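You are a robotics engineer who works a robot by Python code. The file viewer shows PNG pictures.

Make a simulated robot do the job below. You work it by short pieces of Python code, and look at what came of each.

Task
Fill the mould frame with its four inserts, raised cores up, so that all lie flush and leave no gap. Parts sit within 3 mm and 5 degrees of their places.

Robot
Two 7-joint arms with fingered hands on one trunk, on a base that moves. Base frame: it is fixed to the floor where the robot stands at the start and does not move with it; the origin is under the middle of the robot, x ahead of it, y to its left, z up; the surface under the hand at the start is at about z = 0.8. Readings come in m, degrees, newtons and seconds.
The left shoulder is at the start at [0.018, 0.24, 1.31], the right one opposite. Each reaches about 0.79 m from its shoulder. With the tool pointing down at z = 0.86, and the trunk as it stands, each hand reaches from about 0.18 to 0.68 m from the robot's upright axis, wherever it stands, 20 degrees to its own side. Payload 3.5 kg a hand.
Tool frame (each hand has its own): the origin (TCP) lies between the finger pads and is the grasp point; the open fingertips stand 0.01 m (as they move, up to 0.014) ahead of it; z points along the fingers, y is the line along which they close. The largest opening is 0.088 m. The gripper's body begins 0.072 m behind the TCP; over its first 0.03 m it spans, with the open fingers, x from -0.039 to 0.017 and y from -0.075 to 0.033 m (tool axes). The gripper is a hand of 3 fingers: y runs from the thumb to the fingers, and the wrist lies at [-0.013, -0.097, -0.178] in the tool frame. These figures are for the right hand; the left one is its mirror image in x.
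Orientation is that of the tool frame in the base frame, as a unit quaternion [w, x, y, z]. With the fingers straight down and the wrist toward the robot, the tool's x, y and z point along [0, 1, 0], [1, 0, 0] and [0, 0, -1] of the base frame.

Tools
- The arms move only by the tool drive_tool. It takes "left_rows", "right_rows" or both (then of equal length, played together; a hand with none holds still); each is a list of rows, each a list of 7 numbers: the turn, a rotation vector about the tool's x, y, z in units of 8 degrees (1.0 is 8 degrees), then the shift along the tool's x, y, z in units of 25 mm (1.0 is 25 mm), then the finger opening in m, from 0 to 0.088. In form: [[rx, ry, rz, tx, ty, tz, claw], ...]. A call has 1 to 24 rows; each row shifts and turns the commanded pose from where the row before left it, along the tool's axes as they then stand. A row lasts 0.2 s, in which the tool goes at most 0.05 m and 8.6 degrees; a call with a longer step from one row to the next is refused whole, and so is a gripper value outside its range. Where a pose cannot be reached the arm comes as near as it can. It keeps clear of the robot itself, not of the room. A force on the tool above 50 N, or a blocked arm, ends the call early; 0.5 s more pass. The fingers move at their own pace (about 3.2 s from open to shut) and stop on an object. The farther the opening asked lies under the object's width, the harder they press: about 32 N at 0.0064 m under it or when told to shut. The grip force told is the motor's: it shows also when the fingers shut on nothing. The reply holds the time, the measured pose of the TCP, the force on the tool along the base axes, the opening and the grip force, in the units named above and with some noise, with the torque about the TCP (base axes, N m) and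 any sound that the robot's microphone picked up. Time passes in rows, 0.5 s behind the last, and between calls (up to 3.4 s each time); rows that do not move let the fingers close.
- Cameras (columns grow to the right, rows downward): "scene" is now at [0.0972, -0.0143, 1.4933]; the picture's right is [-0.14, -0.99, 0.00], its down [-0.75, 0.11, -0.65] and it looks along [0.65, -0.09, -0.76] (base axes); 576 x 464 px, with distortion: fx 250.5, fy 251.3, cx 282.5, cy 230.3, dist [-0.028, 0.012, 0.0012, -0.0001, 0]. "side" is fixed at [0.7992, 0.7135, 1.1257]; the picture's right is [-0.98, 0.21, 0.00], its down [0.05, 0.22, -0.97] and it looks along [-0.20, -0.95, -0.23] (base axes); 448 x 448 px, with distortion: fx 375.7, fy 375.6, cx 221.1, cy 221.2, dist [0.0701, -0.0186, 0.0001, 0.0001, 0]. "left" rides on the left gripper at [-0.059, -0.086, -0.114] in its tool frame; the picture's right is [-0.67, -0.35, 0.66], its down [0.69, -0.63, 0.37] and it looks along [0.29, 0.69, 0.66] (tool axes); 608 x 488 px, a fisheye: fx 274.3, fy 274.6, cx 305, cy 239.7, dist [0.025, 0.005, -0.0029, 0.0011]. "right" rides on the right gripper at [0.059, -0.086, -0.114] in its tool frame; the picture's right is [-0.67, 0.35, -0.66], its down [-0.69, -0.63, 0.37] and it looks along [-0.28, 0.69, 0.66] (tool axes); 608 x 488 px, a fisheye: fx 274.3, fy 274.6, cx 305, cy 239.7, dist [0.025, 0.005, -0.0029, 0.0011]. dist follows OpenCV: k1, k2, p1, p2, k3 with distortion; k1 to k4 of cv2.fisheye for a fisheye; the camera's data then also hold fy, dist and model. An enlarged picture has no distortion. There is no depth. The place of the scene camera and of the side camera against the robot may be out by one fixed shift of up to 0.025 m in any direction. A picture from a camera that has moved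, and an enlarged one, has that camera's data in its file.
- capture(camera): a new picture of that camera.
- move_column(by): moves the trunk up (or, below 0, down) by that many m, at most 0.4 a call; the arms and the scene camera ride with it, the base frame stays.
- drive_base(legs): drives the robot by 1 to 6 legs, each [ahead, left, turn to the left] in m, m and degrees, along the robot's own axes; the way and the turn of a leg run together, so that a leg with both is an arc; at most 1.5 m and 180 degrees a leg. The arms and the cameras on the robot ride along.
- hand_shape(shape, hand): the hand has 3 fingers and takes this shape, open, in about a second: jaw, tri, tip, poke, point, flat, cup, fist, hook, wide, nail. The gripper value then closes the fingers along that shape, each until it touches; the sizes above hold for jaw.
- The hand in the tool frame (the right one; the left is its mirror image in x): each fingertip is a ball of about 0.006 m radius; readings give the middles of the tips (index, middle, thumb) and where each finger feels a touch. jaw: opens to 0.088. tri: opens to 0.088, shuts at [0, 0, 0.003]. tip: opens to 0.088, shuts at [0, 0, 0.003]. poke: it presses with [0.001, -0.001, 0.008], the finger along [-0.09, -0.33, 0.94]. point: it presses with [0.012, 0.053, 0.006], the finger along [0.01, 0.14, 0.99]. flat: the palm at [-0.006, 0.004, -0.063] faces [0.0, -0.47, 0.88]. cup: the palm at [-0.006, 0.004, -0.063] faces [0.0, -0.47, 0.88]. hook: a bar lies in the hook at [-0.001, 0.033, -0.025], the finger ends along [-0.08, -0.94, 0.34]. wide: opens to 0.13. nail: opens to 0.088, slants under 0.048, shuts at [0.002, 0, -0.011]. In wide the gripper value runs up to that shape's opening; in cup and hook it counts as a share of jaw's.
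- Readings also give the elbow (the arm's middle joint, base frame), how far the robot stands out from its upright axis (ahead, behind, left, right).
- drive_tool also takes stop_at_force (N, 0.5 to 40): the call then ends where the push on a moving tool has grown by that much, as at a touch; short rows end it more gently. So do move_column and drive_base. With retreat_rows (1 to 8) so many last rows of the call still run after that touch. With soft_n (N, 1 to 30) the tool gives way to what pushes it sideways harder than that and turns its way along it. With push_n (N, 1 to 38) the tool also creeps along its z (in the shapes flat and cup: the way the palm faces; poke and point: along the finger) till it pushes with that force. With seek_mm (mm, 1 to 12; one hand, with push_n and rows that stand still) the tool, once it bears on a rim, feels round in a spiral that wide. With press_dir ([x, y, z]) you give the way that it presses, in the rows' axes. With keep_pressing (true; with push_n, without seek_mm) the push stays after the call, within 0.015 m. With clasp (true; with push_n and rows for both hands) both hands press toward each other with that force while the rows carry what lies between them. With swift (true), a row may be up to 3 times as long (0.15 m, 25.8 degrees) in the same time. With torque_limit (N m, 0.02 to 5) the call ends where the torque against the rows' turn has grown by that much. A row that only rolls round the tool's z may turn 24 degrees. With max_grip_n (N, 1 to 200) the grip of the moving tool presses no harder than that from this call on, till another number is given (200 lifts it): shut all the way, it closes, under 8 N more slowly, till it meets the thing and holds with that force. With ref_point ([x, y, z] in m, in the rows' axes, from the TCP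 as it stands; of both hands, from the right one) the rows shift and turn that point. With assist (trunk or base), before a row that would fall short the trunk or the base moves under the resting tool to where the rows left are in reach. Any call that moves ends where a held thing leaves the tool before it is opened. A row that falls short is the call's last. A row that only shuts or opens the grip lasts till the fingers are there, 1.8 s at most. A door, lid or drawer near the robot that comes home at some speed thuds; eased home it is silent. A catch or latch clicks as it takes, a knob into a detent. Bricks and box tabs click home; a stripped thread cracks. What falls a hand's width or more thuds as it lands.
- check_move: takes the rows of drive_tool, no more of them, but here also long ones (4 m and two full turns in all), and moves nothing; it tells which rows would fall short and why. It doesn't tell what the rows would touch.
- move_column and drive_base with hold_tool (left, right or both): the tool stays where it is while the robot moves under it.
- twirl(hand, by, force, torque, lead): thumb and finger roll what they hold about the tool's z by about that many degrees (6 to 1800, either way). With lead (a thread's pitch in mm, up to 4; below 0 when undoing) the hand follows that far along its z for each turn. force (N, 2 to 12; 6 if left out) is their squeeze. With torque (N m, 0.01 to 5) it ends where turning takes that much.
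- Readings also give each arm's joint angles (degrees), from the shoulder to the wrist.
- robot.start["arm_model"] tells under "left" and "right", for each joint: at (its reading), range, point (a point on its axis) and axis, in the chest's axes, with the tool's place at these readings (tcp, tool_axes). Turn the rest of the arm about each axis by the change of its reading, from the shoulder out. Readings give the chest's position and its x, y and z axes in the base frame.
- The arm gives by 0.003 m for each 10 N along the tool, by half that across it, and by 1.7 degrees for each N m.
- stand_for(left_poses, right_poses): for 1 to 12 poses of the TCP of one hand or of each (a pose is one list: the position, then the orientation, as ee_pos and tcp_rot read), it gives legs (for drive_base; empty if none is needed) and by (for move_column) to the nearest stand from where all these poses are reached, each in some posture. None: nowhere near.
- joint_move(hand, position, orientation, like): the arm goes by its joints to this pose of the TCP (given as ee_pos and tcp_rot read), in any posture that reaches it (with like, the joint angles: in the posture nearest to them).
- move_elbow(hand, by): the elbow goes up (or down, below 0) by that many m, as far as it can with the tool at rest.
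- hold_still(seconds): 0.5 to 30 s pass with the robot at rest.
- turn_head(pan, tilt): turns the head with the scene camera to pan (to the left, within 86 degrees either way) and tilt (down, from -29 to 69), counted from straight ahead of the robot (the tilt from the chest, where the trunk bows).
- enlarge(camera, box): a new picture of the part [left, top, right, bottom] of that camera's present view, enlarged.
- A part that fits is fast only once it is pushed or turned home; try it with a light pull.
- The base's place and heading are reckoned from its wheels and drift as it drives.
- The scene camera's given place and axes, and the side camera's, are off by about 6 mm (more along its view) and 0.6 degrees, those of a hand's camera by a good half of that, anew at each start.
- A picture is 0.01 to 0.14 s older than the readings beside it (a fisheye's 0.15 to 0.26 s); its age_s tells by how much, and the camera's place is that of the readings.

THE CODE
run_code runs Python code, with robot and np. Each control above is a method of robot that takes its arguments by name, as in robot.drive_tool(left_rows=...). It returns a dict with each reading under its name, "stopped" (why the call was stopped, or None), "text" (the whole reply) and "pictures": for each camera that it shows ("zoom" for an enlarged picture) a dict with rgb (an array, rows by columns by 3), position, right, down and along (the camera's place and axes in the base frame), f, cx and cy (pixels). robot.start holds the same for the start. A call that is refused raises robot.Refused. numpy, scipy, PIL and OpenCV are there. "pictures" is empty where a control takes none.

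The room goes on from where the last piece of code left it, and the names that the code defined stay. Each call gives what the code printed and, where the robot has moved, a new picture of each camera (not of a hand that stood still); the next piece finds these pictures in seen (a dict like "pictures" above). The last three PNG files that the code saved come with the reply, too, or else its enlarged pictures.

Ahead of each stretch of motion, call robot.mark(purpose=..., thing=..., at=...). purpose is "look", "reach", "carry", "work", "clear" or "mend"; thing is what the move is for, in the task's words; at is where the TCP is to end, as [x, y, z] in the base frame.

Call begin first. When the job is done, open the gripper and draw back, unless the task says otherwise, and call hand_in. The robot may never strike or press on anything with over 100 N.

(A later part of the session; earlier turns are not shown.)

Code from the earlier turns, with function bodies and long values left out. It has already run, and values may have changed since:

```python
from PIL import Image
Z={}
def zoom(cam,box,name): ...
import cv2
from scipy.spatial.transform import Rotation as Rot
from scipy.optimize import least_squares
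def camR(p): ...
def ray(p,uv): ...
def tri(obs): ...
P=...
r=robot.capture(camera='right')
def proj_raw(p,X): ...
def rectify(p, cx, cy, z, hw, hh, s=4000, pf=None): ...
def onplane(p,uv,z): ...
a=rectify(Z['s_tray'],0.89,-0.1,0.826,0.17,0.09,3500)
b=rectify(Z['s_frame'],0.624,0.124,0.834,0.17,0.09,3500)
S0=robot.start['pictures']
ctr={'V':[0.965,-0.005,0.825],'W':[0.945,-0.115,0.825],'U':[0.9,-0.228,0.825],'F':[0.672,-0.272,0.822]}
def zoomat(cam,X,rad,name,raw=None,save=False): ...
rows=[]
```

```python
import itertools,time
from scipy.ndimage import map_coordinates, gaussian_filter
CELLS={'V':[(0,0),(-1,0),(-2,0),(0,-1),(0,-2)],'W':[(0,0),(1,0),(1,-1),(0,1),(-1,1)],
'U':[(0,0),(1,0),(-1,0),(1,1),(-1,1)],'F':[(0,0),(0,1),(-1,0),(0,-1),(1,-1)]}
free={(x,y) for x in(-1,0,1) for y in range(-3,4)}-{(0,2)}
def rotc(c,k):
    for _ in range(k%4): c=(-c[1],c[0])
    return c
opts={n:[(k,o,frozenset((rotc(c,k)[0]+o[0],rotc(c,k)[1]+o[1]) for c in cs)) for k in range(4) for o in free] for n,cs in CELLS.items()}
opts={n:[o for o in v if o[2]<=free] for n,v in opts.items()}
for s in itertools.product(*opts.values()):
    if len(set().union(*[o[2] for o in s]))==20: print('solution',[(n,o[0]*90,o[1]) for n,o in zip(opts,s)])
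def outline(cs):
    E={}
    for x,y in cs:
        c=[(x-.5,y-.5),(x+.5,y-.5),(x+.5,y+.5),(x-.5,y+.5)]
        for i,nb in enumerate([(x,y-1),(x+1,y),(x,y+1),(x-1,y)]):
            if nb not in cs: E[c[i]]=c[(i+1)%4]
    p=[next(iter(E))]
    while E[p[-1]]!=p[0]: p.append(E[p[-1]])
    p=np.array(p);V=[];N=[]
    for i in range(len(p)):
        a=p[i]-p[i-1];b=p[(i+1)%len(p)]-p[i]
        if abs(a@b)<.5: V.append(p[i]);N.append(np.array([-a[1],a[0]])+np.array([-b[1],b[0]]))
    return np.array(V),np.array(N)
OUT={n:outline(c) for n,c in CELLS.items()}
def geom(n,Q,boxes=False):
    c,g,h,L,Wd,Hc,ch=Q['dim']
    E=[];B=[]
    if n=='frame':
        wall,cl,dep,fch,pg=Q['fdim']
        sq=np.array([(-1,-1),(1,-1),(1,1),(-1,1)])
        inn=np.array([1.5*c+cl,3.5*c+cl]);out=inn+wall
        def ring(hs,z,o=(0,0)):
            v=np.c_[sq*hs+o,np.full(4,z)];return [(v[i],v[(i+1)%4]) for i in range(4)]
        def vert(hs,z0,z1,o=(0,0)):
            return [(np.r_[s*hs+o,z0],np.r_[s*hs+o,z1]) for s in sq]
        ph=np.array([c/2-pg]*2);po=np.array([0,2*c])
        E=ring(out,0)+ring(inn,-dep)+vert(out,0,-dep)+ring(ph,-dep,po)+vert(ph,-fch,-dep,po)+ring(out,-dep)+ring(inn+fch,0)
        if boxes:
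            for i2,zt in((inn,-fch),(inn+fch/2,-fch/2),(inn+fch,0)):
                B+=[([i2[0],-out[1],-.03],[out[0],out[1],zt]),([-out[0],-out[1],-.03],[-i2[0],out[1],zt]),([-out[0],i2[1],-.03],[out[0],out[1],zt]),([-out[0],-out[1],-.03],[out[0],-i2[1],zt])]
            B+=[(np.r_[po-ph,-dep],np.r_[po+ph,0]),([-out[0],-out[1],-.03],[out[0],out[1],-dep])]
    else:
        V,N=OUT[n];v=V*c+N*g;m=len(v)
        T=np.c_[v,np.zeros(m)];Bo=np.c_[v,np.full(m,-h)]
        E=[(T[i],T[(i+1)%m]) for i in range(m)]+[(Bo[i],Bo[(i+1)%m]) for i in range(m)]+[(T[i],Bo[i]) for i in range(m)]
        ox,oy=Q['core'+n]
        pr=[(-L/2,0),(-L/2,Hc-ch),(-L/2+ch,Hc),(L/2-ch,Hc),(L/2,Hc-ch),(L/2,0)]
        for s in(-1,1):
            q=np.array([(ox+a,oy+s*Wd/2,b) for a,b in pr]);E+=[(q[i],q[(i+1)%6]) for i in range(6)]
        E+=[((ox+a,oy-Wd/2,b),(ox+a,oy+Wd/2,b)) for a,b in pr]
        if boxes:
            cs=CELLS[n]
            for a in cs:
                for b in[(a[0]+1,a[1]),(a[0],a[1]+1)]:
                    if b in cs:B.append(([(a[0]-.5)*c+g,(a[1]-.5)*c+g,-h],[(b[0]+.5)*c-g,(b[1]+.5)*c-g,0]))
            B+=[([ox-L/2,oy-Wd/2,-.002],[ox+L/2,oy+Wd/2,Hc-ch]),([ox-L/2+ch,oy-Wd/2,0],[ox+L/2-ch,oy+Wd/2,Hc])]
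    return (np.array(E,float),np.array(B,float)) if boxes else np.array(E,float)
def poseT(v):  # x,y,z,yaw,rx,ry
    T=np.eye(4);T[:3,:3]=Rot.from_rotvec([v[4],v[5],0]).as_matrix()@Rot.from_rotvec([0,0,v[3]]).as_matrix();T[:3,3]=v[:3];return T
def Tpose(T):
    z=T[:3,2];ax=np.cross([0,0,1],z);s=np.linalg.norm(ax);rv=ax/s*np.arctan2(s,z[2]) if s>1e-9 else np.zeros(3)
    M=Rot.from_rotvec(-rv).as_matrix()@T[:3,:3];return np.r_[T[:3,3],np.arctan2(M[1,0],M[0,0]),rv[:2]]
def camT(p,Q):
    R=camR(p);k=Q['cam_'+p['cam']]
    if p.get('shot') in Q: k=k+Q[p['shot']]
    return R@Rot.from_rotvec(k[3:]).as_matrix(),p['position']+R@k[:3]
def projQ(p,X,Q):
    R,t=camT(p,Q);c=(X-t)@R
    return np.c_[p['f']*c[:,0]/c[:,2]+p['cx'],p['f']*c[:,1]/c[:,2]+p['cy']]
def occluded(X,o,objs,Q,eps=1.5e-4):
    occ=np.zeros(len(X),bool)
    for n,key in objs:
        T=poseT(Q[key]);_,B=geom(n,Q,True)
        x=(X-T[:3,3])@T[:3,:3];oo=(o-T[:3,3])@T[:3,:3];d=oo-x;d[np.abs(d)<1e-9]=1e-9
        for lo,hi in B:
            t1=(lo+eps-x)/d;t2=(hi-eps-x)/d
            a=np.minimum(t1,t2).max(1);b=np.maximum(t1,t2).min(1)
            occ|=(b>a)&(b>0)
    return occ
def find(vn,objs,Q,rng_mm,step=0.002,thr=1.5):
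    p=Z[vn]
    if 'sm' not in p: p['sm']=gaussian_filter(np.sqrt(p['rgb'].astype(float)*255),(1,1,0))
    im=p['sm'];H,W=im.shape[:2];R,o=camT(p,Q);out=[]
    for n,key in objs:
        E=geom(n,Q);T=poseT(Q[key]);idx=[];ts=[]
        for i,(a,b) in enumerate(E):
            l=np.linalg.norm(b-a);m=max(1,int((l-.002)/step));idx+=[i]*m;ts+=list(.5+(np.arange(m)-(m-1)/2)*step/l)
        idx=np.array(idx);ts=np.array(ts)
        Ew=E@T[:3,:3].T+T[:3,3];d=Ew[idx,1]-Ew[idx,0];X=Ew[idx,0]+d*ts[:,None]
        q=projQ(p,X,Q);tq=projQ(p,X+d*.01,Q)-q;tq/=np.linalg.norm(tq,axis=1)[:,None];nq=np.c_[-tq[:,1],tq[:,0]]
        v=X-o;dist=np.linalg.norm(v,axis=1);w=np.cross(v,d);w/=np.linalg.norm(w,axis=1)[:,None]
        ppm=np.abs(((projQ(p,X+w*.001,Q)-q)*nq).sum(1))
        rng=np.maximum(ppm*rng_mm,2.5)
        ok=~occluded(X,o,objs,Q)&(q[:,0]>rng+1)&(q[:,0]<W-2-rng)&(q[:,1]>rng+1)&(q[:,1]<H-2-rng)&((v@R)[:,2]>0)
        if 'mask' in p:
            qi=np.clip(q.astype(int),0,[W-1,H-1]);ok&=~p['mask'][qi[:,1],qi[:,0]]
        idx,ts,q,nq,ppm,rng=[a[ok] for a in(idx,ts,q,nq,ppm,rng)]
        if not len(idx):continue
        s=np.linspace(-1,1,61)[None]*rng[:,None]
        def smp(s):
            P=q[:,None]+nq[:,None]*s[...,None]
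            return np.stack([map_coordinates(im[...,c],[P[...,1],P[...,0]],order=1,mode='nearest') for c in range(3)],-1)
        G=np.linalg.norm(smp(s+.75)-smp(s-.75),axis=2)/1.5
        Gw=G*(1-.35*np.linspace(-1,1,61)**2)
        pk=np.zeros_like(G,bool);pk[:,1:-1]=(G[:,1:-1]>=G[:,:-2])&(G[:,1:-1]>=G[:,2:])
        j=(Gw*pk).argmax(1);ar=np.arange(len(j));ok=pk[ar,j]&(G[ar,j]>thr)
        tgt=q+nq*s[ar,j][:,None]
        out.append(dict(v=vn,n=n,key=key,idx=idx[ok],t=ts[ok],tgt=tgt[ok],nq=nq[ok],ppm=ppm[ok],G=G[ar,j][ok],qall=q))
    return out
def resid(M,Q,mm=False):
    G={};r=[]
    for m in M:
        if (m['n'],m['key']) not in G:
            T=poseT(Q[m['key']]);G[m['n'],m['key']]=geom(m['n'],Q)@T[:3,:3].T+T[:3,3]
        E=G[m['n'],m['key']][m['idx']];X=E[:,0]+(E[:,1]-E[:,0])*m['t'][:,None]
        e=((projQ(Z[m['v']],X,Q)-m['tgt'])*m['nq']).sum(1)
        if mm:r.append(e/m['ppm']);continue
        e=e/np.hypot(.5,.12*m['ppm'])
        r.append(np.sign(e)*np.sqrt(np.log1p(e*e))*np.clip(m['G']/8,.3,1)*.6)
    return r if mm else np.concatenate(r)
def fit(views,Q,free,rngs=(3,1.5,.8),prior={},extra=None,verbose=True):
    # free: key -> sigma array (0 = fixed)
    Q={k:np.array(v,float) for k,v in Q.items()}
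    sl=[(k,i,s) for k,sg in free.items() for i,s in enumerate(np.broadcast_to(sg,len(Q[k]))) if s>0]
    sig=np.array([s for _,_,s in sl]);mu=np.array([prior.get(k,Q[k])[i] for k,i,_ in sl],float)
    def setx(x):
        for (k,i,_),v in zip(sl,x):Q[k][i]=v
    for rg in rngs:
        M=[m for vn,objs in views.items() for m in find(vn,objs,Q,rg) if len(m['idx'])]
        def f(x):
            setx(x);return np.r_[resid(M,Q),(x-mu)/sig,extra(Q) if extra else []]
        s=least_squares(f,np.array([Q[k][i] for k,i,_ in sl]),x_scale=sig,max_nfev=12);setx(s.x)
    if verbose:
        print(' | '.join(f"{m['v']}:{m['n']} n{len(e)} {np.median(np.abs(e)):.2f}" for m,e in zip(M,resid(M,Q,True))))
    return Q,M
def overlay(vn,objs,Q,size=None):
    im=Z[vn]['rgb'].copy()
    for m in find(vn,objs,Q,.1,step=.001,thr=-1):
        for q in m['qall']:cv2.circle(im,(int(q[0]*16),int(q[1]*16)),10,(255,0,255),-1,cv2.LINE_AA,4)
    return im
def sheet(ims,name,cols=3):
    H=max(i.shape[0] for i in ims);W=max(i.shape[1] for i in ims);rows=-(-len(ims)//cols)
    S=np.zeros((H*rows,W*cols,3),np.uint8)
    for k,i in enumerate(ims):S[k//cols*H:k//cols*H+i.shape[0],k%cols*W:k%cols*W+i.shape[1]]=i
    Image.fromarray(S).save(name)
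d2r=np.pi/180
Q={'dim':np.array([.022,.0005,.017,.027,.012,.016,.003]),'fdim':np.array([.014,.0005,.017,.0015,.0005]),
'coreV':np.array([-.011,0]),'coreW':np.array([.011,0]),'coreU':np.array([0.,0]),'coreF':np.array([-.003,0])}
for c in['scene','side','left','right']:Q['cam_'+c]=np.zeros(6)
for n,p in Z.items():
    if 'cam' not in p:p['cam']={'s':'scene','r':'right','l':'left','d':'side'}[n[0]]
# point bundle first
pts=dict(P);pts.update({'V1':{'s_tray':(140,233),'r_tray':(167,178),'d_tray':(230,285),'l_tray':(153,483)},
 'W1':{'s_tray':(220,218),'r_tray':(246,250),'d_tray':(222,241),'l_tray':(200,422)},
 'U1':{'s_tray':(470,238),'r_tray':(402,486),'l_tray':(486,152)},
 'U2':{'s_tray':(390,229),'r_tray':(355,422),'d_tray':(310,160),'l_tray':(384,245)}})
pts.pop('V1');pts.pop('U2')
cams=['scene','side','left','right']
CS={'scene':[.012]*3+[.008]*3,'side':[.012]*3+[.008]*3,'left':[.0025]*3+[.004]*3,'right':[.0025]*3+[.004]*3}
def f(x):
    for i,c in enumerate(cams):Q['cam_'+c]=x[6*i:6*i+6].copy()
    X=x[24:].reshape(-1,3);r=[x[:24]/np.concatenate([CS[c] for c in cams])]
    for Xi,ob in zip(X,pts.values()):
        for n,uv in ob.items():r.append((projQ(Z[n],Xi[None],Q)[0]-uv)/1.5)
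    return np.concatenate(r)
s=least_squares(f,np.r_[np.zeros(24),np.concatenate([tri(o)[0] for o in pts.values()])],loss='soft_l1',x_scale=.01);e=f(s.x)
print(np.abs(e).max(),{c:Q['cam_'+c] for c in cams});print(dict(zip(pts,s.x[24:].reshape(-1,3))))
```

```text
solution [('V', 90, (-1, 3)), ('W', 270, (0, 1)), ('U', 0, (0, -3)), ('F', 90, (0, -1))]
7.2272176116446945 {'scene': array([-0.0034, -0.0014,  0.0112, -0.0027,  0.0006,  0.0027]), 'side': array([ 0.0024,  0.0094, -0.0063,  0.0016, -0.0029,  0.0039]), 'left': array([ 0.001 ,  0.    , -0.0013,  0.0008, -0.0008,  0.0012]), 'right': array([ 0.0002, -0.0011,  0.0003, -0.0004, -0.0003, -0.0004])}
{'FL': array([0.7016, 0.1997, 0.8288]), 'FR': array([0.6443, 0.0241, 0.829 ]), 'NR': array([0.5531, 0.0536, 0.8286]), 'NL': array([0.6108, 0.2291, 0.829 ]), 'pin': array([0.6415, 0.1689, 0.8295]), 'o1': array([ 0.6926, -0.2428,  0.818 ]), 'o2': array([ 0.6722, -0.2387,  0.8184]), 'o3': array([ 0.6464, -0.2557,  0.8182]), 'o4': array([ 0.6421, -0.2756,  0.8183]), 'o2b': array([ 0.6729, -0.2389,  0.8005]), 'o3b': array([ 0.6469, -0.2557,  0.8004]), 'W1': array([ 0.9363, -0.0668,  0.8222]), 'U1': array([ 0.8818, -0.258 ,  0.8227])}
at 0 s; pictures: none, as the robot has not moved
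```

```python
def onplaneQ(p,uv,z,Q):
    R,t=camT(p,Q);d=R@np.array([(uv[0]-p['cx'])/p['f'],(uv[1]-p['cy'])/p['f'],1]);return t+d*(z-t[2])/d[2]
def fromrect(vn,k,uv,z):
    c=ctr[k];X=np.array([c[0]-(uv[1]-180)/3000,c[1]-(uv[0]-180)/3000,c[2]])
    return onplaneQ(Z[vn],proj_raw(Z[vn],X)[0],z,Q)
def initpose(k,vn,uvs,locs,z):
    A=np.array([fromrect(vn,k,u,z)[:2] for u in uvs]);B=np.array(locs)*.022
    a=A[1]-A[0];b=B[1]-B[0];yaw=np.arctan2(a[1],a[0])-np.arctan2(b[1],b[0]);yaw=(yaw+np.pi)%(2*np.pi)-np.pi
    Rm=np.array([[np.cos(yaw),-np.sin(yaw)],[np.sin(yaw),np.cos(yaw)]])
    return np.r_[A.mean(0)-Rm@B.mean(0),z,yaw,0,0]
Q['V']=initpose('V','scene0_V',[(178,301),(233,29)],[(-2.5,.5),(.5,-2.5)],.8222)
Q['W']=initpose('W','scene0_W',[(39,199),(310,141)],[(-1.5,1.5),(1.5,-1.5)],.8222)
Q['U']=initpose('U','scene0_U',[(80,114),(284,229)],[(1.5,1.5),(-1.5,-.5)],.8222)
Q['F']=initpose('F','right0_F',[(128,271),(290,110)],[(-1.5,.5),(1.5,-1.5)],.8182)
Q['frame']=np.array([.6275,.1266,.829,-18.1*d2r,0,0])
Q['dim'][2]=.018;Q['fdim'][2]=.018
names=['V','W','U','F','frame']
views0={f'{c}0_{k}':[(k,k)] for c in cams for k in names}
del views0['scene0_F']
PS=[.01,.01,.01,.05,0,0]
fr={**{k:PS for k in names},**{'cam_'+c:CS[c] for c in cams},'dim':.002,'fdim':.002,**{'core'+k:.003 for k in 'VWUF'}}
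pri0={'cam_'+c:np.zeros(6) for c in cams}
t=time.time();Q1,M=fit(views0,Q,fr,rngs=(2.5,1.5,.8,.6),prior=pri0);print(time.time()-t)
for k,v in Q1.items():print(k,v*1000)
sheet([overlay(f'{c}0_{k}',[(k,k)],Q1) for c in['scene','right'] for k in ['V','U','frame']],'a.png')
sheet([overlay(f'{c}0_{k}',[(k,k)],Q1) for c in['left','side'] for k in ['W','F','frame']],'b.png')
```

```text
scene0_V:V n250 0.07 | scene0_W:W n267 0.07 | scene0_U:U n263 0.09 | scene0_frame:frame n737 0.11 | side0_V:V n249 0.13 | side0_W:W n213 0.13 | side0_U:U n269 0.16 | side0_F:F n245 0.09 | side0_frame:frame n728 0.08 | left0_V:V n237 0.11 | left0_W:W n260 0.12 | left0_U:U n257 0.15 | left0_F:F n246 0.11 | left0_frame:frame n792 0.11 | right0_V:V n257 0.10 | right0_W:W n269 0.11 | right0_U:U n254 0.15 | right0_F:F n252 0.08 | right0_frame:frame n784 0.14
10.76388144493103
dim [22.0383  0.3029 17.0767 26.0274 10.6342 16.4312  2.5097]
fdim [14.7657  0.1457 17.8218  1.1628  0.311 ]
coreV [-11.0218   0.2836]
coreW [ 6.777  -0.2589]
coreU [ 0.1525 -0.0049]
coreF [-4.2416  0.4771]
cam_scene [-7.1005  1.3577 13.8523 -0.4061  4.8861  1.0614]
cam_side [ 4.1285  7.1536 -6.0538 -1.2626 -4.7687 -0.8952]
cam_left [ 0.0607 -0.6297 -0.6259 -0.9342  3.5731  1.1379]
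cam_right [ 0.262  -0.2522 -0.6164 -0.637   0.4656 -2.2199]
V [974.6847  17.9117 820.5516 583.569    0.       0.    ]
W [ 947.0671 -111.1564  820.4314 -577.3158    0.        0.    ]
U [ 906.5841 -235.0626  820.6266  481.9244    0.        0.    ]
F [ 676.1512 -273.3566  816.9467 -210.1898    0.        0.    ]
frame [ 625.9867  125.8441  829.3913 -313.4953    0.        0.    ]
at 0 s; pictures: a.png, b.png
```

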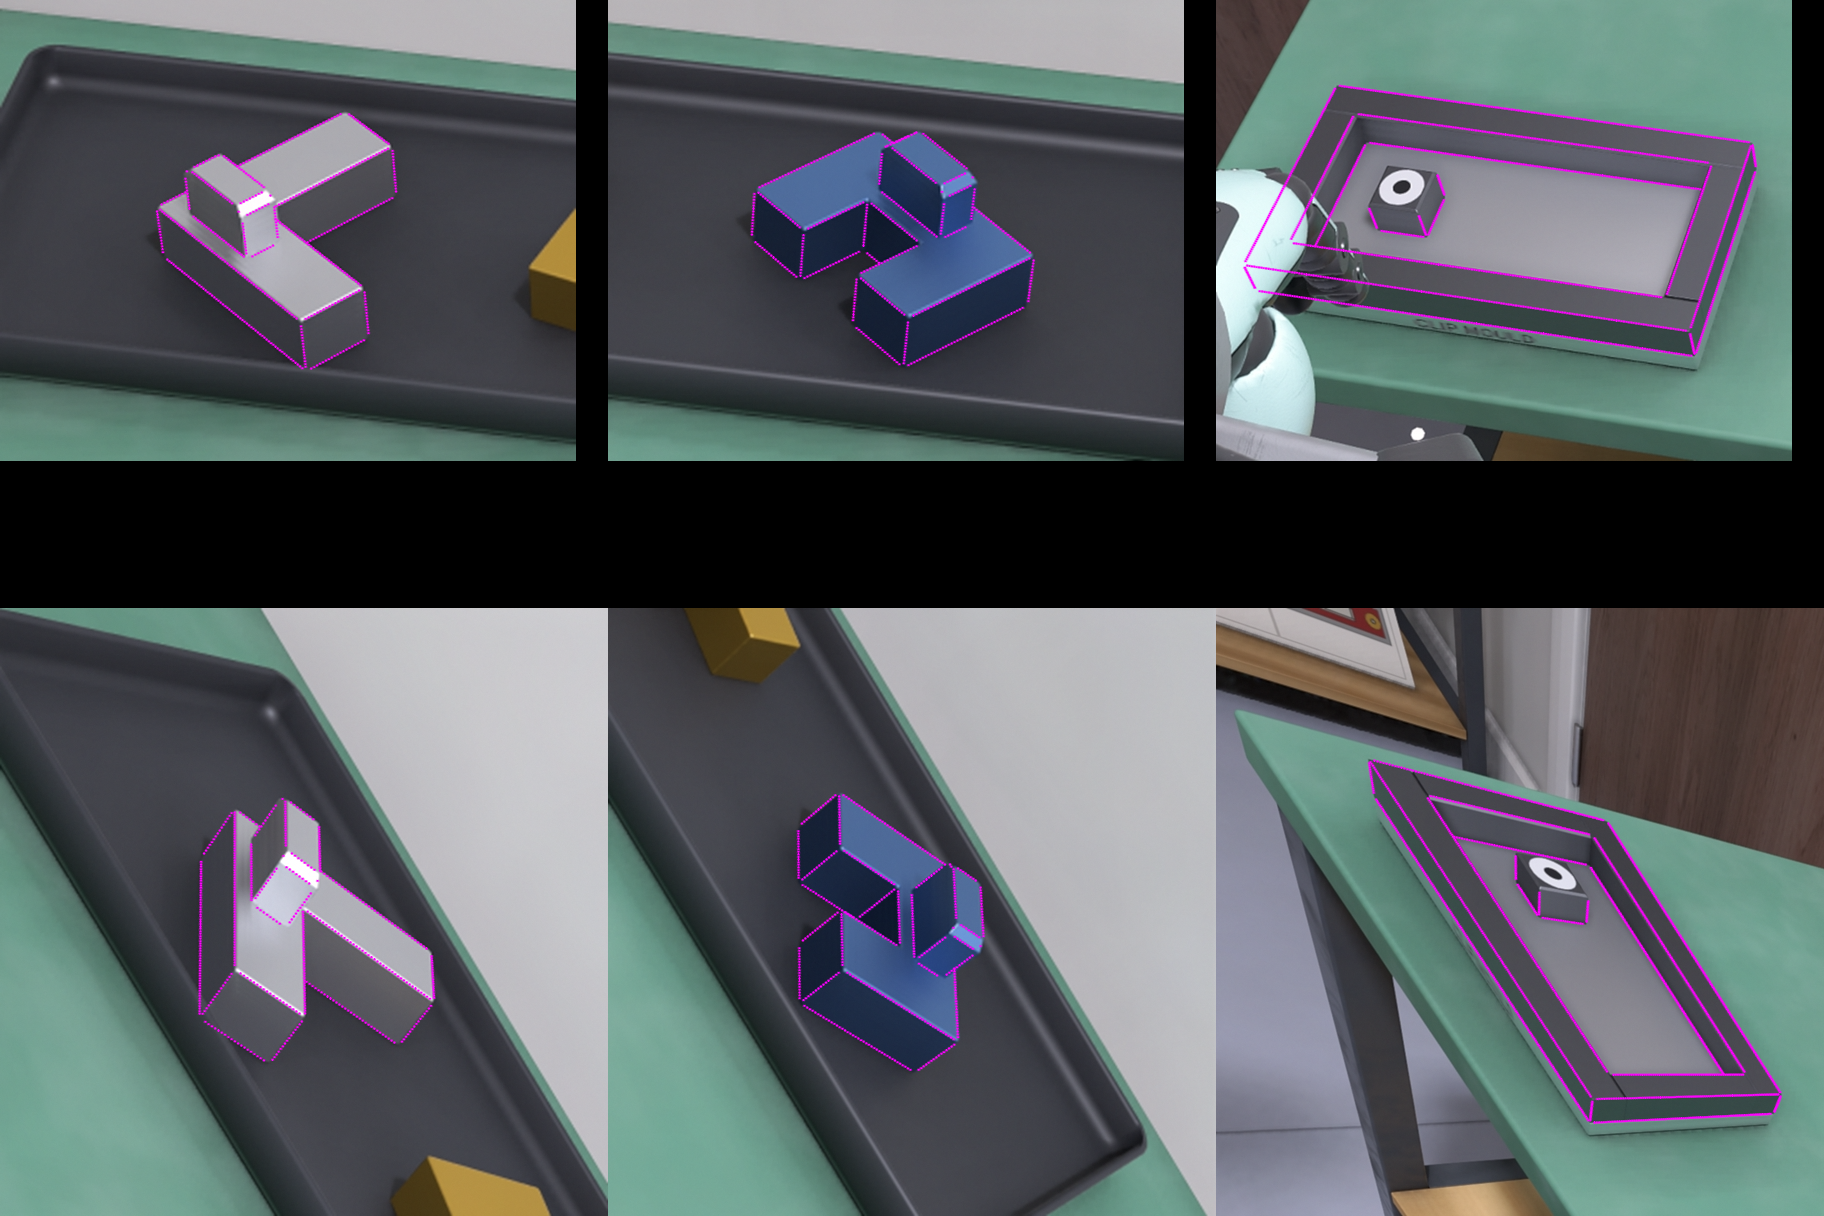

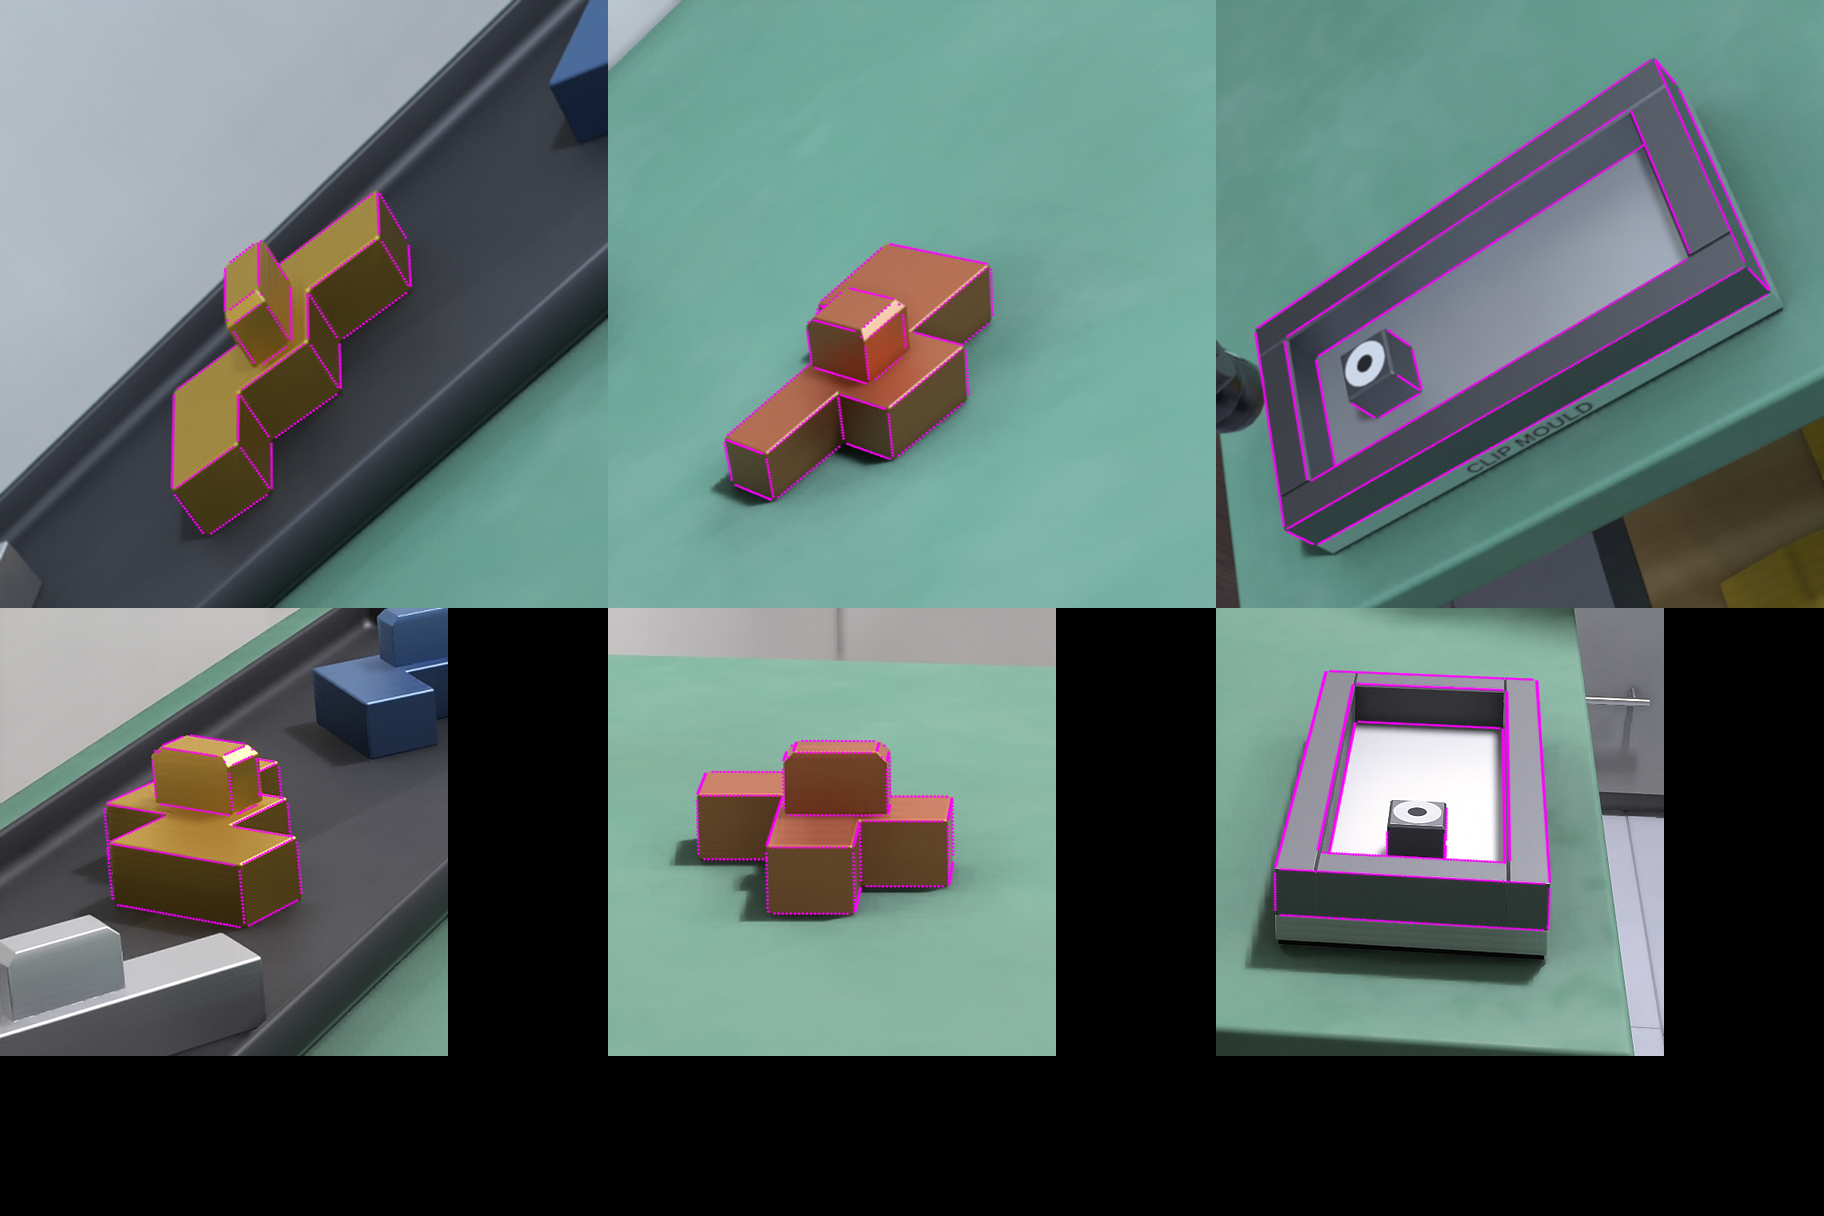

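```python
Q=Q1
def ray_raw(p,uv):
    K=np.array([[p['f'],0,p['cx']],[0,p['fy'],p['cy']],[0,0,1]]);uv=np.array(uv,float).reshape(1,1,2)
    x=cv2.fisheye.undistortPoints(uv,K,p['dist']) if p['model']=='fisheye' else cv2.undistortPoints(uv,K,p['dist'])
    d=camR(p)@np.r_[x.ravel(),1];return p['position'],d/np.linalg.norm(d)
def plane_raw(p,uv,z):
    o,d=ray_raw(p,uv);return o+d*(z-o[2])/d[2]
for uv in[(63,56),(274,435),(263,60),(130,262)]:print('table',plane_raw(S0['right'],uv,.8))
for uv in[(297,287),(280,126),(598,115)]:print('table',plane_raw(S0['left'],uv,.8))
for z in(.05,.15,.25):print('base',[plane_raw(S0['right'],uv,z) for uv in[(78,405),(10,320)]],[plane_raw(S0['left'],uv,z) for uv in[(505,405),(585,323)]])
def toolR(psi):
    c,s=np.cos(psi),np.sin(psi);return np.array([[-s,c,0],[c,s,0],[0,0,-1]]).T
def quat(R):
    q=Rot.from_matrix(R).as_quat();return [q[3],q[0],q[1],q[2]]
SOL={'V':(90,(-1,3)),'W':(-90,(0,1)),'U':(0,(0,-3)),'F':(90,(0,-1))}
def goalT(k,Q):
    a,o=SOL[k];c=Q['dim'][0];return poseT(Q['frame'])@poseT([o[0]*c,o[1]*c,0,a*d2r,0,0])
def graspPose(k,T,sg,dz=.009):
    p=T[:3,:3]@np.r_[Q['core'+k],dz]+T[:3,3];psi=np.arctan2(T[1,0],T[0,0])+sg*np.pi/2;return p,psi
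SG={'V':-1,'W':1,'F':-1,'U':-1}
PP={}
for k in 'VWFU':
    PP[k]=[graspPose(k,poseT(Q[k]),SG[k]),graspPose(k,goalT(k,Q),SG[k])];print(k,[(p,round(a/d2r)) for p,a in PP[k]])
L=lambda ks:[[float(v) for v in list(p)+quat(toolR(a))] for k in ks for p,a in PP[k]]
for l,r in[('VFU','W'),('VWFU',''),('VU','WF'),('','VWFU'),('V',''),('W',''),('F',''),('U',''),('','V'),('','W'),('','F'),('','U')]:
    kw={}
    if l:kw['left_poses']=L(l)
    if r:kw['right_poses']=L(r)
    print(l,'|',r,robot.stand_for(**kw)['text'])
```

```text
table [0.5985 0.2834 0.8   ]
table [ 0.382  -0.3936  0.8   ]
table [1.1227 0.1143 0.8   ]
table [ 0.4577 -0.0943  0.8   ]
table [0.5978 0.2834 0.8   ]
table [1.1137 0.1097 0.8   ]
table [ 0.4171 -0.2707  0.8   ]
base [array([ 0.1538, -0.1803,  0.05  ]), array([0.2113, 0.1822, 0.05  ])] [array([0.1681, 0.1905, 0.05  ]), array([ 0.1995, -0.2023,  0.05  ])]
base [array([ 0.1712, -0.1764,  0.15  ]), array([0.2234, 0.1532, 0.15  ])] [array([0.1799, 0.1796, 0.15  ]), array([ 0.2084, -0.1777,  0.15  ])]
base [array([ 0.1885, -0.1724,  0.25  ]), array([0.2356, 0.1242, 0.25  ])] [array([0.1916, 0.1686, 0.25  ]), array([ 0.2173, -0.1531,  0.25  ])]
V [(array([0.9653, 0.0121, 0.8296]), -57), (array([0.6217, 0.1851, 0.8384]), -18)]
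W [(array([ 0.9526, -0.1151,  0.8294]), 57), (array([0.6304, 0.1404, 0.8384]), -18)]
F [(array([ 0.6721, -0.272 ,  0.8259]), -102), (array([0.6174, 0.101 , 0.8384]), -18)]
U [(array([ 0.9067, -0.235 ,  0.8296]), -62), (array([0.6057, 0.0629, 0.8384]), -108)]
VFU | W legs: None
by: None
VWFU |  legs: [[0.15, 0.075, 0.0], [0.0, 0.0, -90.0]]
by: -0.3
VU | WF legs: None
by: None
 | VWFU legs: [[0.225, 0.0, 0.0], [0.0, 0.0, 60.0]]
by: -0.1
V |  legs: [[0.225, 0.075, 0.0], [0.0, 0.0, -90.0]]
by: -0.2
W |  legs: [[0.225, 0.075, 0.0], [0.0, 0.0, -90.0]]
by: -0.3
F |  legs: [[0.15, -0.15, 0.0], [0.0, 0.0, -15.0]]
by: -0.3
U |  legs: [[0.15, 0.0, 0.0], [0.0, 0.0, -60.0]]
by: -0.3
 | V legs: [[0.225, 0.0, 0.0], [0.0, 0.0, 60.0]]
by: -0.3
 | W legs: [[0.225, 0.0, 0.0], [0.0, 0.0, 60.0]]
by: -0.1
 | F legs: [[0.15, 0.075, 0.0]]
by: -0.2
 | U legs: [[0.15, 0.0, 0.0], [0.0, 0.0, 30.0]]
by: -0.3
at 0 s; pictures: scene, side
```

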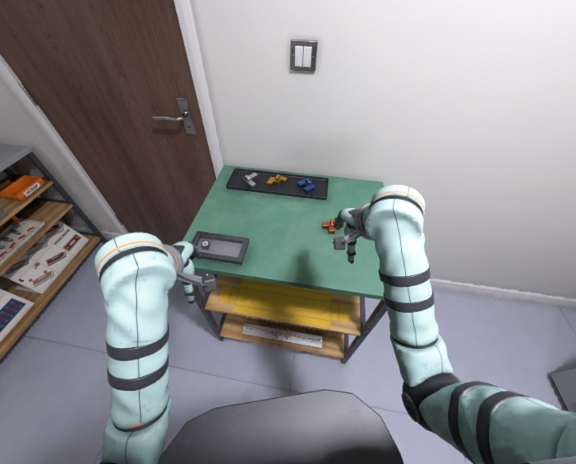

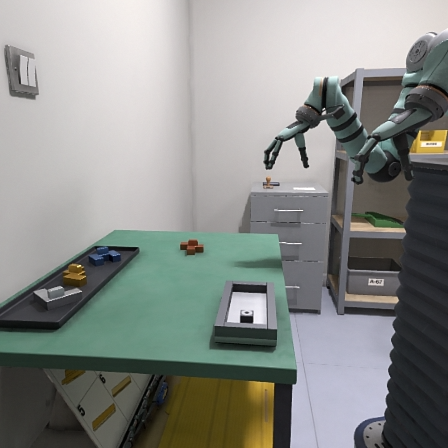

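```python
AM=robot.start['arm_model']
CH=np.eye(4);CH[:3,:3]=np.array(robot.start['chest axes']).T;CH[:3,3]=robot.start['chest position']
def rodr(a,t):
    K=np.array([[0,-a[2],a[1]],[a[2],0,-a[0]],[-a[1],a[0],0]]);return np.eye(3)+np.sin(t)*K+(1-np.cos(t))*K@K
def fk(h,q):
    m=AM[h];R=np.eye(3);t=np.zeros(3);Ps=[];As=[]
    for i in range(7):
        a=np.array(m['axis'][i]);a/=np.linalg.norm(a);p=np.array(m['point'][i]);Ps.append(R@p+t);As.append(R@a)
        Ri=rodr(a,(q[i]-m['at'][i])*d2r);t=t+R@(p-Ri@p);R=R@Ri
    return R@np.array(m['tcp'])+t,R@np.array(m['tool_axes']).T,np.array(Ps),np.array(As)
def ik(h,p,R,q0,it=80):
    rg=np.array(AM[h]['range']);mid=rg.mean(1);half=(rg[:,1]-rg[:,0])/2;q=np.array(q0,float)
    for k in range(it):
        x,M,Ps,As=fk(h,q);e=np.r_[p-x,.2*Rot.from_matrix(R@M.T).as_rotvec()]
        J=np.r_[np.cross(As,x-Ps).T,.2*As.T];Ji=J.T@np.linalg.inv(J@J.T+1e-4*np.eye(6))
        u=(q-mid)/half;dq=Ji@e
        if k<it-8:dq+=(np.eye(7)-Ji@J)@(-.15*u**5)
        dq*=min(1,.25/np.abs(dq).max());q=np.clip(q+dq/d2r,rg[:,0],rg[:,1])
    return q,np.linalg.norm(e),Ps
TY=-17.8*d2r;tn=np.array([np.cos(TY),np.sin(TY)]);tt=np.array([-np.sin(TY),np.cos(TY)])
def standT(u,t,rel,dz):
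    return poseT([*(u*tn+t*tt),dz,TY+rel*d2r,0,0])
for h in('left','right'):
    q=np.array(AM[h]['at']);
    for e in(2,20,30,40,60,140):
        q[3]=e;x,M,Ps,As=fk(h,q);w=x+M@np.array([.013 if h=='left' else -.013,-.097,-.178]);print(h,e,np.linalg.norm(w-Ps[1]))
def wristd(h,S,p,psi):
    w=p+toolR(psi)@np.array([.013 if h=='left' else -.013,-.097,-.178]);sh=S@np.array([.025,.24 if h=='left' else -.24,1.312,1]);return np.linalg.norm(w-sh[:3])
for h,sg in(('left',-1),('right',1)):
  for rel in(30,45,60,75,90):
    a=rel*d2r;ext=.15*(abs(np.cos(a))+abs(np.sin(a)))+.09;u=.483-ext-.03
    best=None
    for t in np.arange(-.2,.6,.025):
        S=standT(u,t,sg*rel,-.1);D=np.array([[wristd(h,S,*x) for x in PP[k]] for k in 'VWFU'])
        if best is None or D.max()<best[0]:best=(D.max(),t,D.T)
    print(h,rel,round(u,3),round(best[1],3),best[2].ravel())
```

```text
left 2 0.5879096120878677
left 20 0.5880688211311333
left 30 0.5818901962930756
left 40 0.571286135774493
left 60 0.5371583889347501
left 140 0.2552015894724184
right 2 0.5879314424711882
right 20 0.5880832110083845
right 30 0.5819003067126186
right 40 0.571291904204904
right 60 0.5371554222308409
right 140 0.2551683659922079
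left 30 0.158 -0.075 [0.6391 0.6387 0.4806 0.6108 0.3531 0.3349 0.3092 0.4011]
left 45 0.151 -0.025 [0.6036 0.6027 0.448  0.5745 0.3348 0.3137 0.287  0.3722]
left 60 0.158 0.05 [0.561  0.5669 0.4185 0.5374 0.3088 0.2857 0.2596 0.3358]
left 75 0.179 0.125 [0.5225 0.5326 0.3907 0.5022 0.2926 0.2671 0.2416 0.3063]
left 90 0.213 0.175 [0.4995 0.4987 0.3594 0.4695 0.302  0.2726 0.2455 0.2983]
right 30 0.158 0.275 [0.6338 0.6618 0.4531 0.5944 0.364  0.3447 0.3178 0.4089]
right 45 0.151 0.225 [0.605  0.6254 0.4188 0.5589 0.3564 0.3333 0.3046 0.3916]
right 60 0.158 0.175 [0.5709 0.5875 0.3849 0.5215 0.3443 0.3181 0.2883 0.3693]
right 75 0.179 0.125 [0.535  0.551  0.354  0.4852 0.3313 0.3024 0.2726 0.3457]
right 90 0.213 0.05 [0.5146 0.5183 0.325  0.4542 0.3407 0.3087 0.2778 0.3436]
at 0 s; pictures: none, as the robot has not moved
```

```python
zoom('side',[250,150,448,448],'d_base');zoom('left',[470,290,608,488],'l_base');zoom('scene',[170,240,400,400],'s_low')
```

```text
d_base {'position': array([0.7992, 0.7135, 1.1257]), 'right': array([-0.9785,  0.206 ,  0.    ]), 'down': array([ 0.0468,  0.2224, -0.9738]), 'along': array([-0.2006, -0.9529, -0.2273]), 'f': 574.7, 'cx': 104.7, 'cy': 108.5, 'age_s': 0.055, 'rgb': (448, 448, 3)}
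l_base {'position': array([0.298 , 0.0695, 1.1555]), 'right': array([-0.3488, -0.6699, -0.6555]), 'down': array([-0.6299,  0.6854, -0.3654]), 'along': array([ 0.694 ,  0.2854, -0.661 ]), 'f': 314.1, 'cx': -65.8, 'cy': -65.8, 'age_s': 0.176, 'rgb': (608, 608, 3)}
s_low {'position': array([ 0.0972, -0.0143,  1.4933]), 'right': array([-0.1404, -0.9901,  0.002 ]), 'down': array([-0.7508,  0.1051, -0.6521]), 'along': array([ 0.6455, -0.093 , -0.7581]), 'f': 619.7, 'cx': 281.5, 'cy': 6.8, 'age_s': 0.045, 'rgb': (461, 576, 3)}
at 0 s; pictures: d_base.png, l_base.png, s_low.png
```

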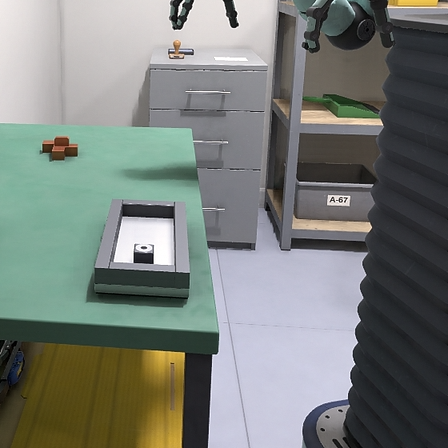

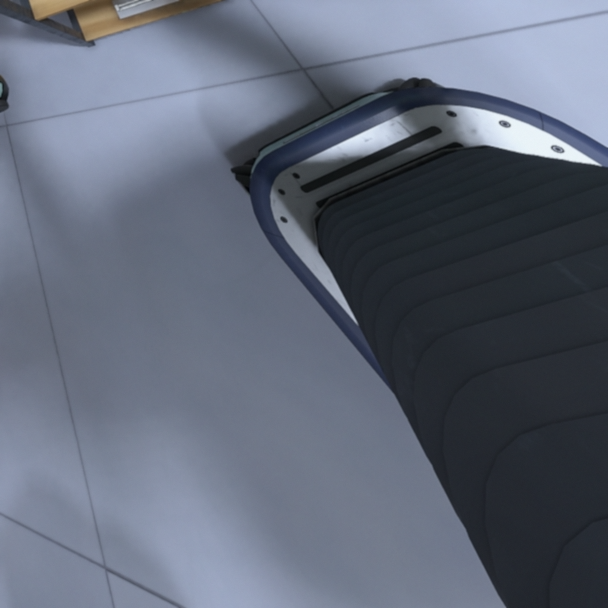

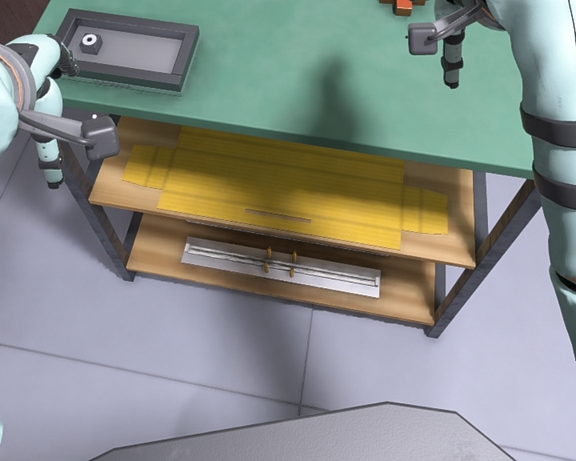

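```python
zoom('right',[0,290,138,488],'r_base')
for z in(.2,.3,.35):print(z,np.array([onplane(Z['l_base'],uv,z)[:2] for uv in[(385,383),(300,280),(258,220),(252,175),(330,123),(410,88),(470,90),(545,113),(606,147)]]).T)
print([onplane(Z['l_base'],uv,.05) for uv in[(232,171),(420,78)]])
print('legs',[onplane(Z['s_low'],uv,0)[:2]@np.c_[tn,tt] for uv in[(125,280),(433,337)]])
def yawpath(a,b,n):return np.linspace(a,b,n)
def evalstand(h,S,sgs,order='VWFU',verbose=False):
    C=np.linalg.inv(S@CH);q=np.array(AM[h]['at']);rg=np.array(AM[h]['range']);res=[]
    hd=np.arctan2(S[1,0],S[0,0]);x,M,_,_=fk(h,q);cur=((S@CH)@np.r_[x,1])[:3],hd
    for k in order:
        pk=graspPose(k,poseT(Q[k]),sgs[k]);pl=graspPose(k,goalT(k,Q),sgs[k])
        for p,a in(pk,pl):
            for s in(.33,.66,1):
                pp=cur[0]+(p-cur[0])*s;aa=cur[1]+(a-cur[1])*s
                q,e,Ps=ik(h,(C@np.r_[pp,1])[:3],C[:3,:3]@toolR(aa),q,it=14 if s<1 else 30)
            cur=(p,a);mg=np.minimum(q-rg[:,0],rg[:,1]-q);el=((S@CH)@np.r_[Ps[3],1])[:3]
            res.append((e,mg.min(),el[2]))
            if verbose:print(k,round(a/d2r),q.round(),round(e*1000,1),round(mg.min()),el)
    return np.array(res)
for h,rel,u,t,dz in[('left',-75,.18,.1,-.1),('left',-90,.19,.15,-.08),('left',-60,.18,.05,-.12),('right',75,.18,.1,-.1),('right',90,.19,.05,-.1)]:
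    print(h,rel,u,t,dz);evalstand(h,standT(u,t,rel,dz),SG if h=='left' else dict(V=-1,W=1,F=-1,U=1),verbose=True)
```

```text
r_base {'position': array([ 0.3451, -0.1369,  1.1505]), 'right': array([ 0.3508, -0.6696,  0.6546]), 'down': array([-0.6291, -0.6863, -0.3648]), 'along': array([ 0.6937, -0.2838, -0.662 ]), 'f': 314.3, 'cx': 673.8, 'cy': -66.1, 'age_s': 0.215, 'rgb': (608, 608, 3)}
0.2 [[-0.0199  0.0858  0.1614  0.2136  0.2285  0.2236  0.194   0.1452  0.1   ]
 [ 0.206   0.2054  0.1946  0.1488 -0.0127 -0.1358 -0.1827 -0.21   -0.213 ]]
0.3 [[ 0.0134  0.108   0.1757  0.2224  0.2358  0.2314  0.2049  0.1612  0.1208]
 [ 0.1917  0.1912  0.1815  0.1405 -0.0041 -0.1143 -0.1563 -0.1808 -0.1834]]
0.35 [[ 0.03    0.1191  0.1828  0.2268  0.2394  0.2353  0.2103  0.1692  0.1311]
 [ 0.1845  0.1841  0.1749  0.1363  0.0002 -0.1035 -0.1431 -0.1662 -0.1686]]
[array([0.2189, 0.188 , 0.05  ]), array([ 0.2177, -0.1927,  0.05  ])]
legs [array([0.4838, 0.4452]), array([ 0.4838, -0.2557])]
left -75 0.18 0.1 -0.1
V -57 [-30.  37.  71.  64.  89. -77. -27.] 0.0 36 [0.6398 0.1492 1.0199]
V -18 [-52. -23.  79. 137.  76. -68.  -8.] 167.7 0 [0.3325 0.228  1.0142]
W 57 [  23.   32.   82.   64.  -18. -104.  102.] 0.0 55 [ 0.6131 -0.1109  0.991 ]
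W -18 [-66. -23.  50. 137.  57. -54.   9.] 79.1 0 [0.3152 0.2578 1.0605]
F -102 [-19.  31.  29. 109.  79. -82.  -6.] 0.0 35 [0.6091 0.0885 0.967 ]
F -18 [-66. -23.  35. 143.  41. -51.  24.] 100.6 0 [0.3115 0.252  1.0554]
U -62 [-13.  43.  44.  74.  70. -70.   1.] 0.0 53 [0.6617 0.0513 1.0039]
U -108 [ -56.  -12.   60.  127.  114. -106.  -49.] 0.0 10 [0.3806 0.2567 1.0246]
left -90 0.19 0.15 -0.08
V -57 [-45.  27.  72.  64.  96. -66. -31.] 0.0 21 [0.6465 0.1629 1.0561]
V -18 [-66. -23.  18. 144.  91. -27. -43.] 435.9 0 [0.3822 0.2577 1.0728]
W 57 [   2.   33.   83.   66.    2. -112.  114.] 0.0 52 [ 0.6274 -0.0716  0.9923]
W -18 [-66. -23. -11. 144.  49. -20.  14.] 505.9 0 [0.3677 0.2521 1.0716]
F -102 [-32.  26.  36. 109.  76. -72.  -7.] 0.0 34 [0.6298 0.0974 1.0021]
F -18 [-66. -23.  -7. 144.  14. -31.  47.] 392.6 0 [0.3692 0.2525 1.0714]
U -62 [-32.  40.  48.  76.  74. -58.   3.] 0.0 34 [0.6854 0.0707 1.0469]
U -108 [-63. -23.  59. 124. 111. -95. -59.] 10.2 0 [0.3954 0.26   1.0708]
left -60 0.18 0.05 -0.12
V -57 [-14.  45.  63.  61.  85. -85. -25.] 0.0 52 [0.6374 0.1337 0.9994]
V -18 [-46. -23.  79. 135.  78. -80.  -3.] 36.6 0 [0.2728 0.1928 0.9768]
W 57 [  34.   29.   70.   59.  -23. -103.  101.] 0.0 52 [ 0.6126 -0.1123  0.9927]
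W -18 [-47. -23.  69. 140.  68. -78.   6.] 25.7 0 [0.2727 0.1906 0.9753]
F -102 [ -5.  29.  22. 107.  81. -95.  -6.] 0.0 37 [0.5758 0.0657 0.929 ]
F -18 [-61. -21.  45. 144.  51. -67.  21.] 4.1 0 [0.2544 0.2268 1.0198]
U -62 [  5.  44.  34.  71.  69. -77.  -1.] 0.0 67 [0.6475 0.033  0.9835]
U -108 [ -52.    5.   54.  128.  117. -109.  -42.] 0.0 14 [0.3875 0.2718 0.9989]
right 75 0.18 0.1 -0.1
V -57 [  33.   27.   43.   54.   -5. -103.  105.] 0.0 50 [0.6264 0.0023 1.0057]
V -18 [   1.  -13.   -2.  116.   -6. -124.  103.] 0.0 10 [ 0.3692 -0.016   0.9155]
W 57 [ -5.  55.  32.  52. 100. -74. -37.] 0.0 50 [ 0.6265 -0.2179  1.0485]
W -18 [  -5.   -8.   -1.  123.   -0. -126.  102.] 0.0 15 [ 0.374  -0.0549  0.9094]
F -102 [   9.   -4.   86.  118.   -1. -124.  105.] 0.0 19 [ 0.4415 -0.045   0.9092]
F -18 [ -13.  -10.   -2.  130.   -3. -121.   97.] 0.0 13 [ 0.3455 -0.0838  0.9133]
U 118 [   8.   69.   21.    9.  127. -122.  -96.] 35.3 7 [ 0.6575 -0.2169  1.1009]
U 72 [ 170.  147.  110.    2.  164. -164.  -72.] 742.4 0 [ 0.6114 -0.2386  1.1072]
right 90 0.19 0.05 -0.1
V -57 [  23.   31.   57.   62.   -3. -106.  104.] 0.0 54 [0.6267 0.0035 0.9892]
V -18 [   2.  -14.   12.  119.   -8. -125.  104.] 0.0 9 [ 0.3729 -0.0188  0.9158]
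W 57 [-24.  49.  50.  59. 100. -74. -35.] 0.0 42 [ 0.6267 -0.2308  1.0432]
W -18 [  -5.  -11.   11.  126.   -2. -126.  103.] 0.0 12 [ 0.3767 -0.0578  0.911 ]
F -102 [   6.   -5.  100.  121.    4. -126.  107.] 0.0 18 [ 0.4404 -0.0487  0.907 ]
F -18 [ -14.  -12.    9.  133.   -1. -124.  102.] 0.0 11 [ 0.3599 -0.0963  0.9151]
U 118 [ -22.   65.   41.   18.  137. -124.  -91.] 29.5 16 [ 0.6966 -0.1805  1.1201]
U 72 [-39.  11.  22. 139.  59. -81.   7.] 0.0 5 [ 0.4227 -0.2638  0.9711]
at 0 s; pictures: r_base.png
```

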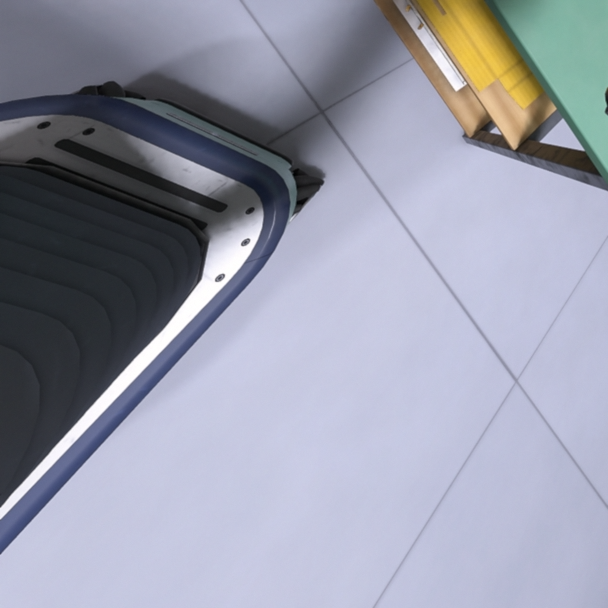

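```python
t0=time.time();out=[]
for rel in(60,70,80,90):
    a=rel*d2r;ext=max(.22*np.cos(a)+.2*np.sin(a),.1*np.cos(a)+.213*np.sin(a));u=.483-ext-.035
    for t in(0,.05,.1,.15,.2):
        for dz in(0,-.05,-.1):
            r=evalstand('right',standT(u,t,rel,dz),SG);out.append((rel,u,t,dz,r[:,0].max()*1000,r[:,1].min(),r[:,2].min(),max(wristd('right',standT(u,t,rel,dz),*x) for k in PP for x in PP[k])))
out=np.array(out);o=out[out[:,4]<1];print(o[np.argsort(-o[:,5])][:25]);print(time.time()-t0)
```

```text
[]
9.319519281387329
at 0 s; pictures: none, as the robot has not moved
```

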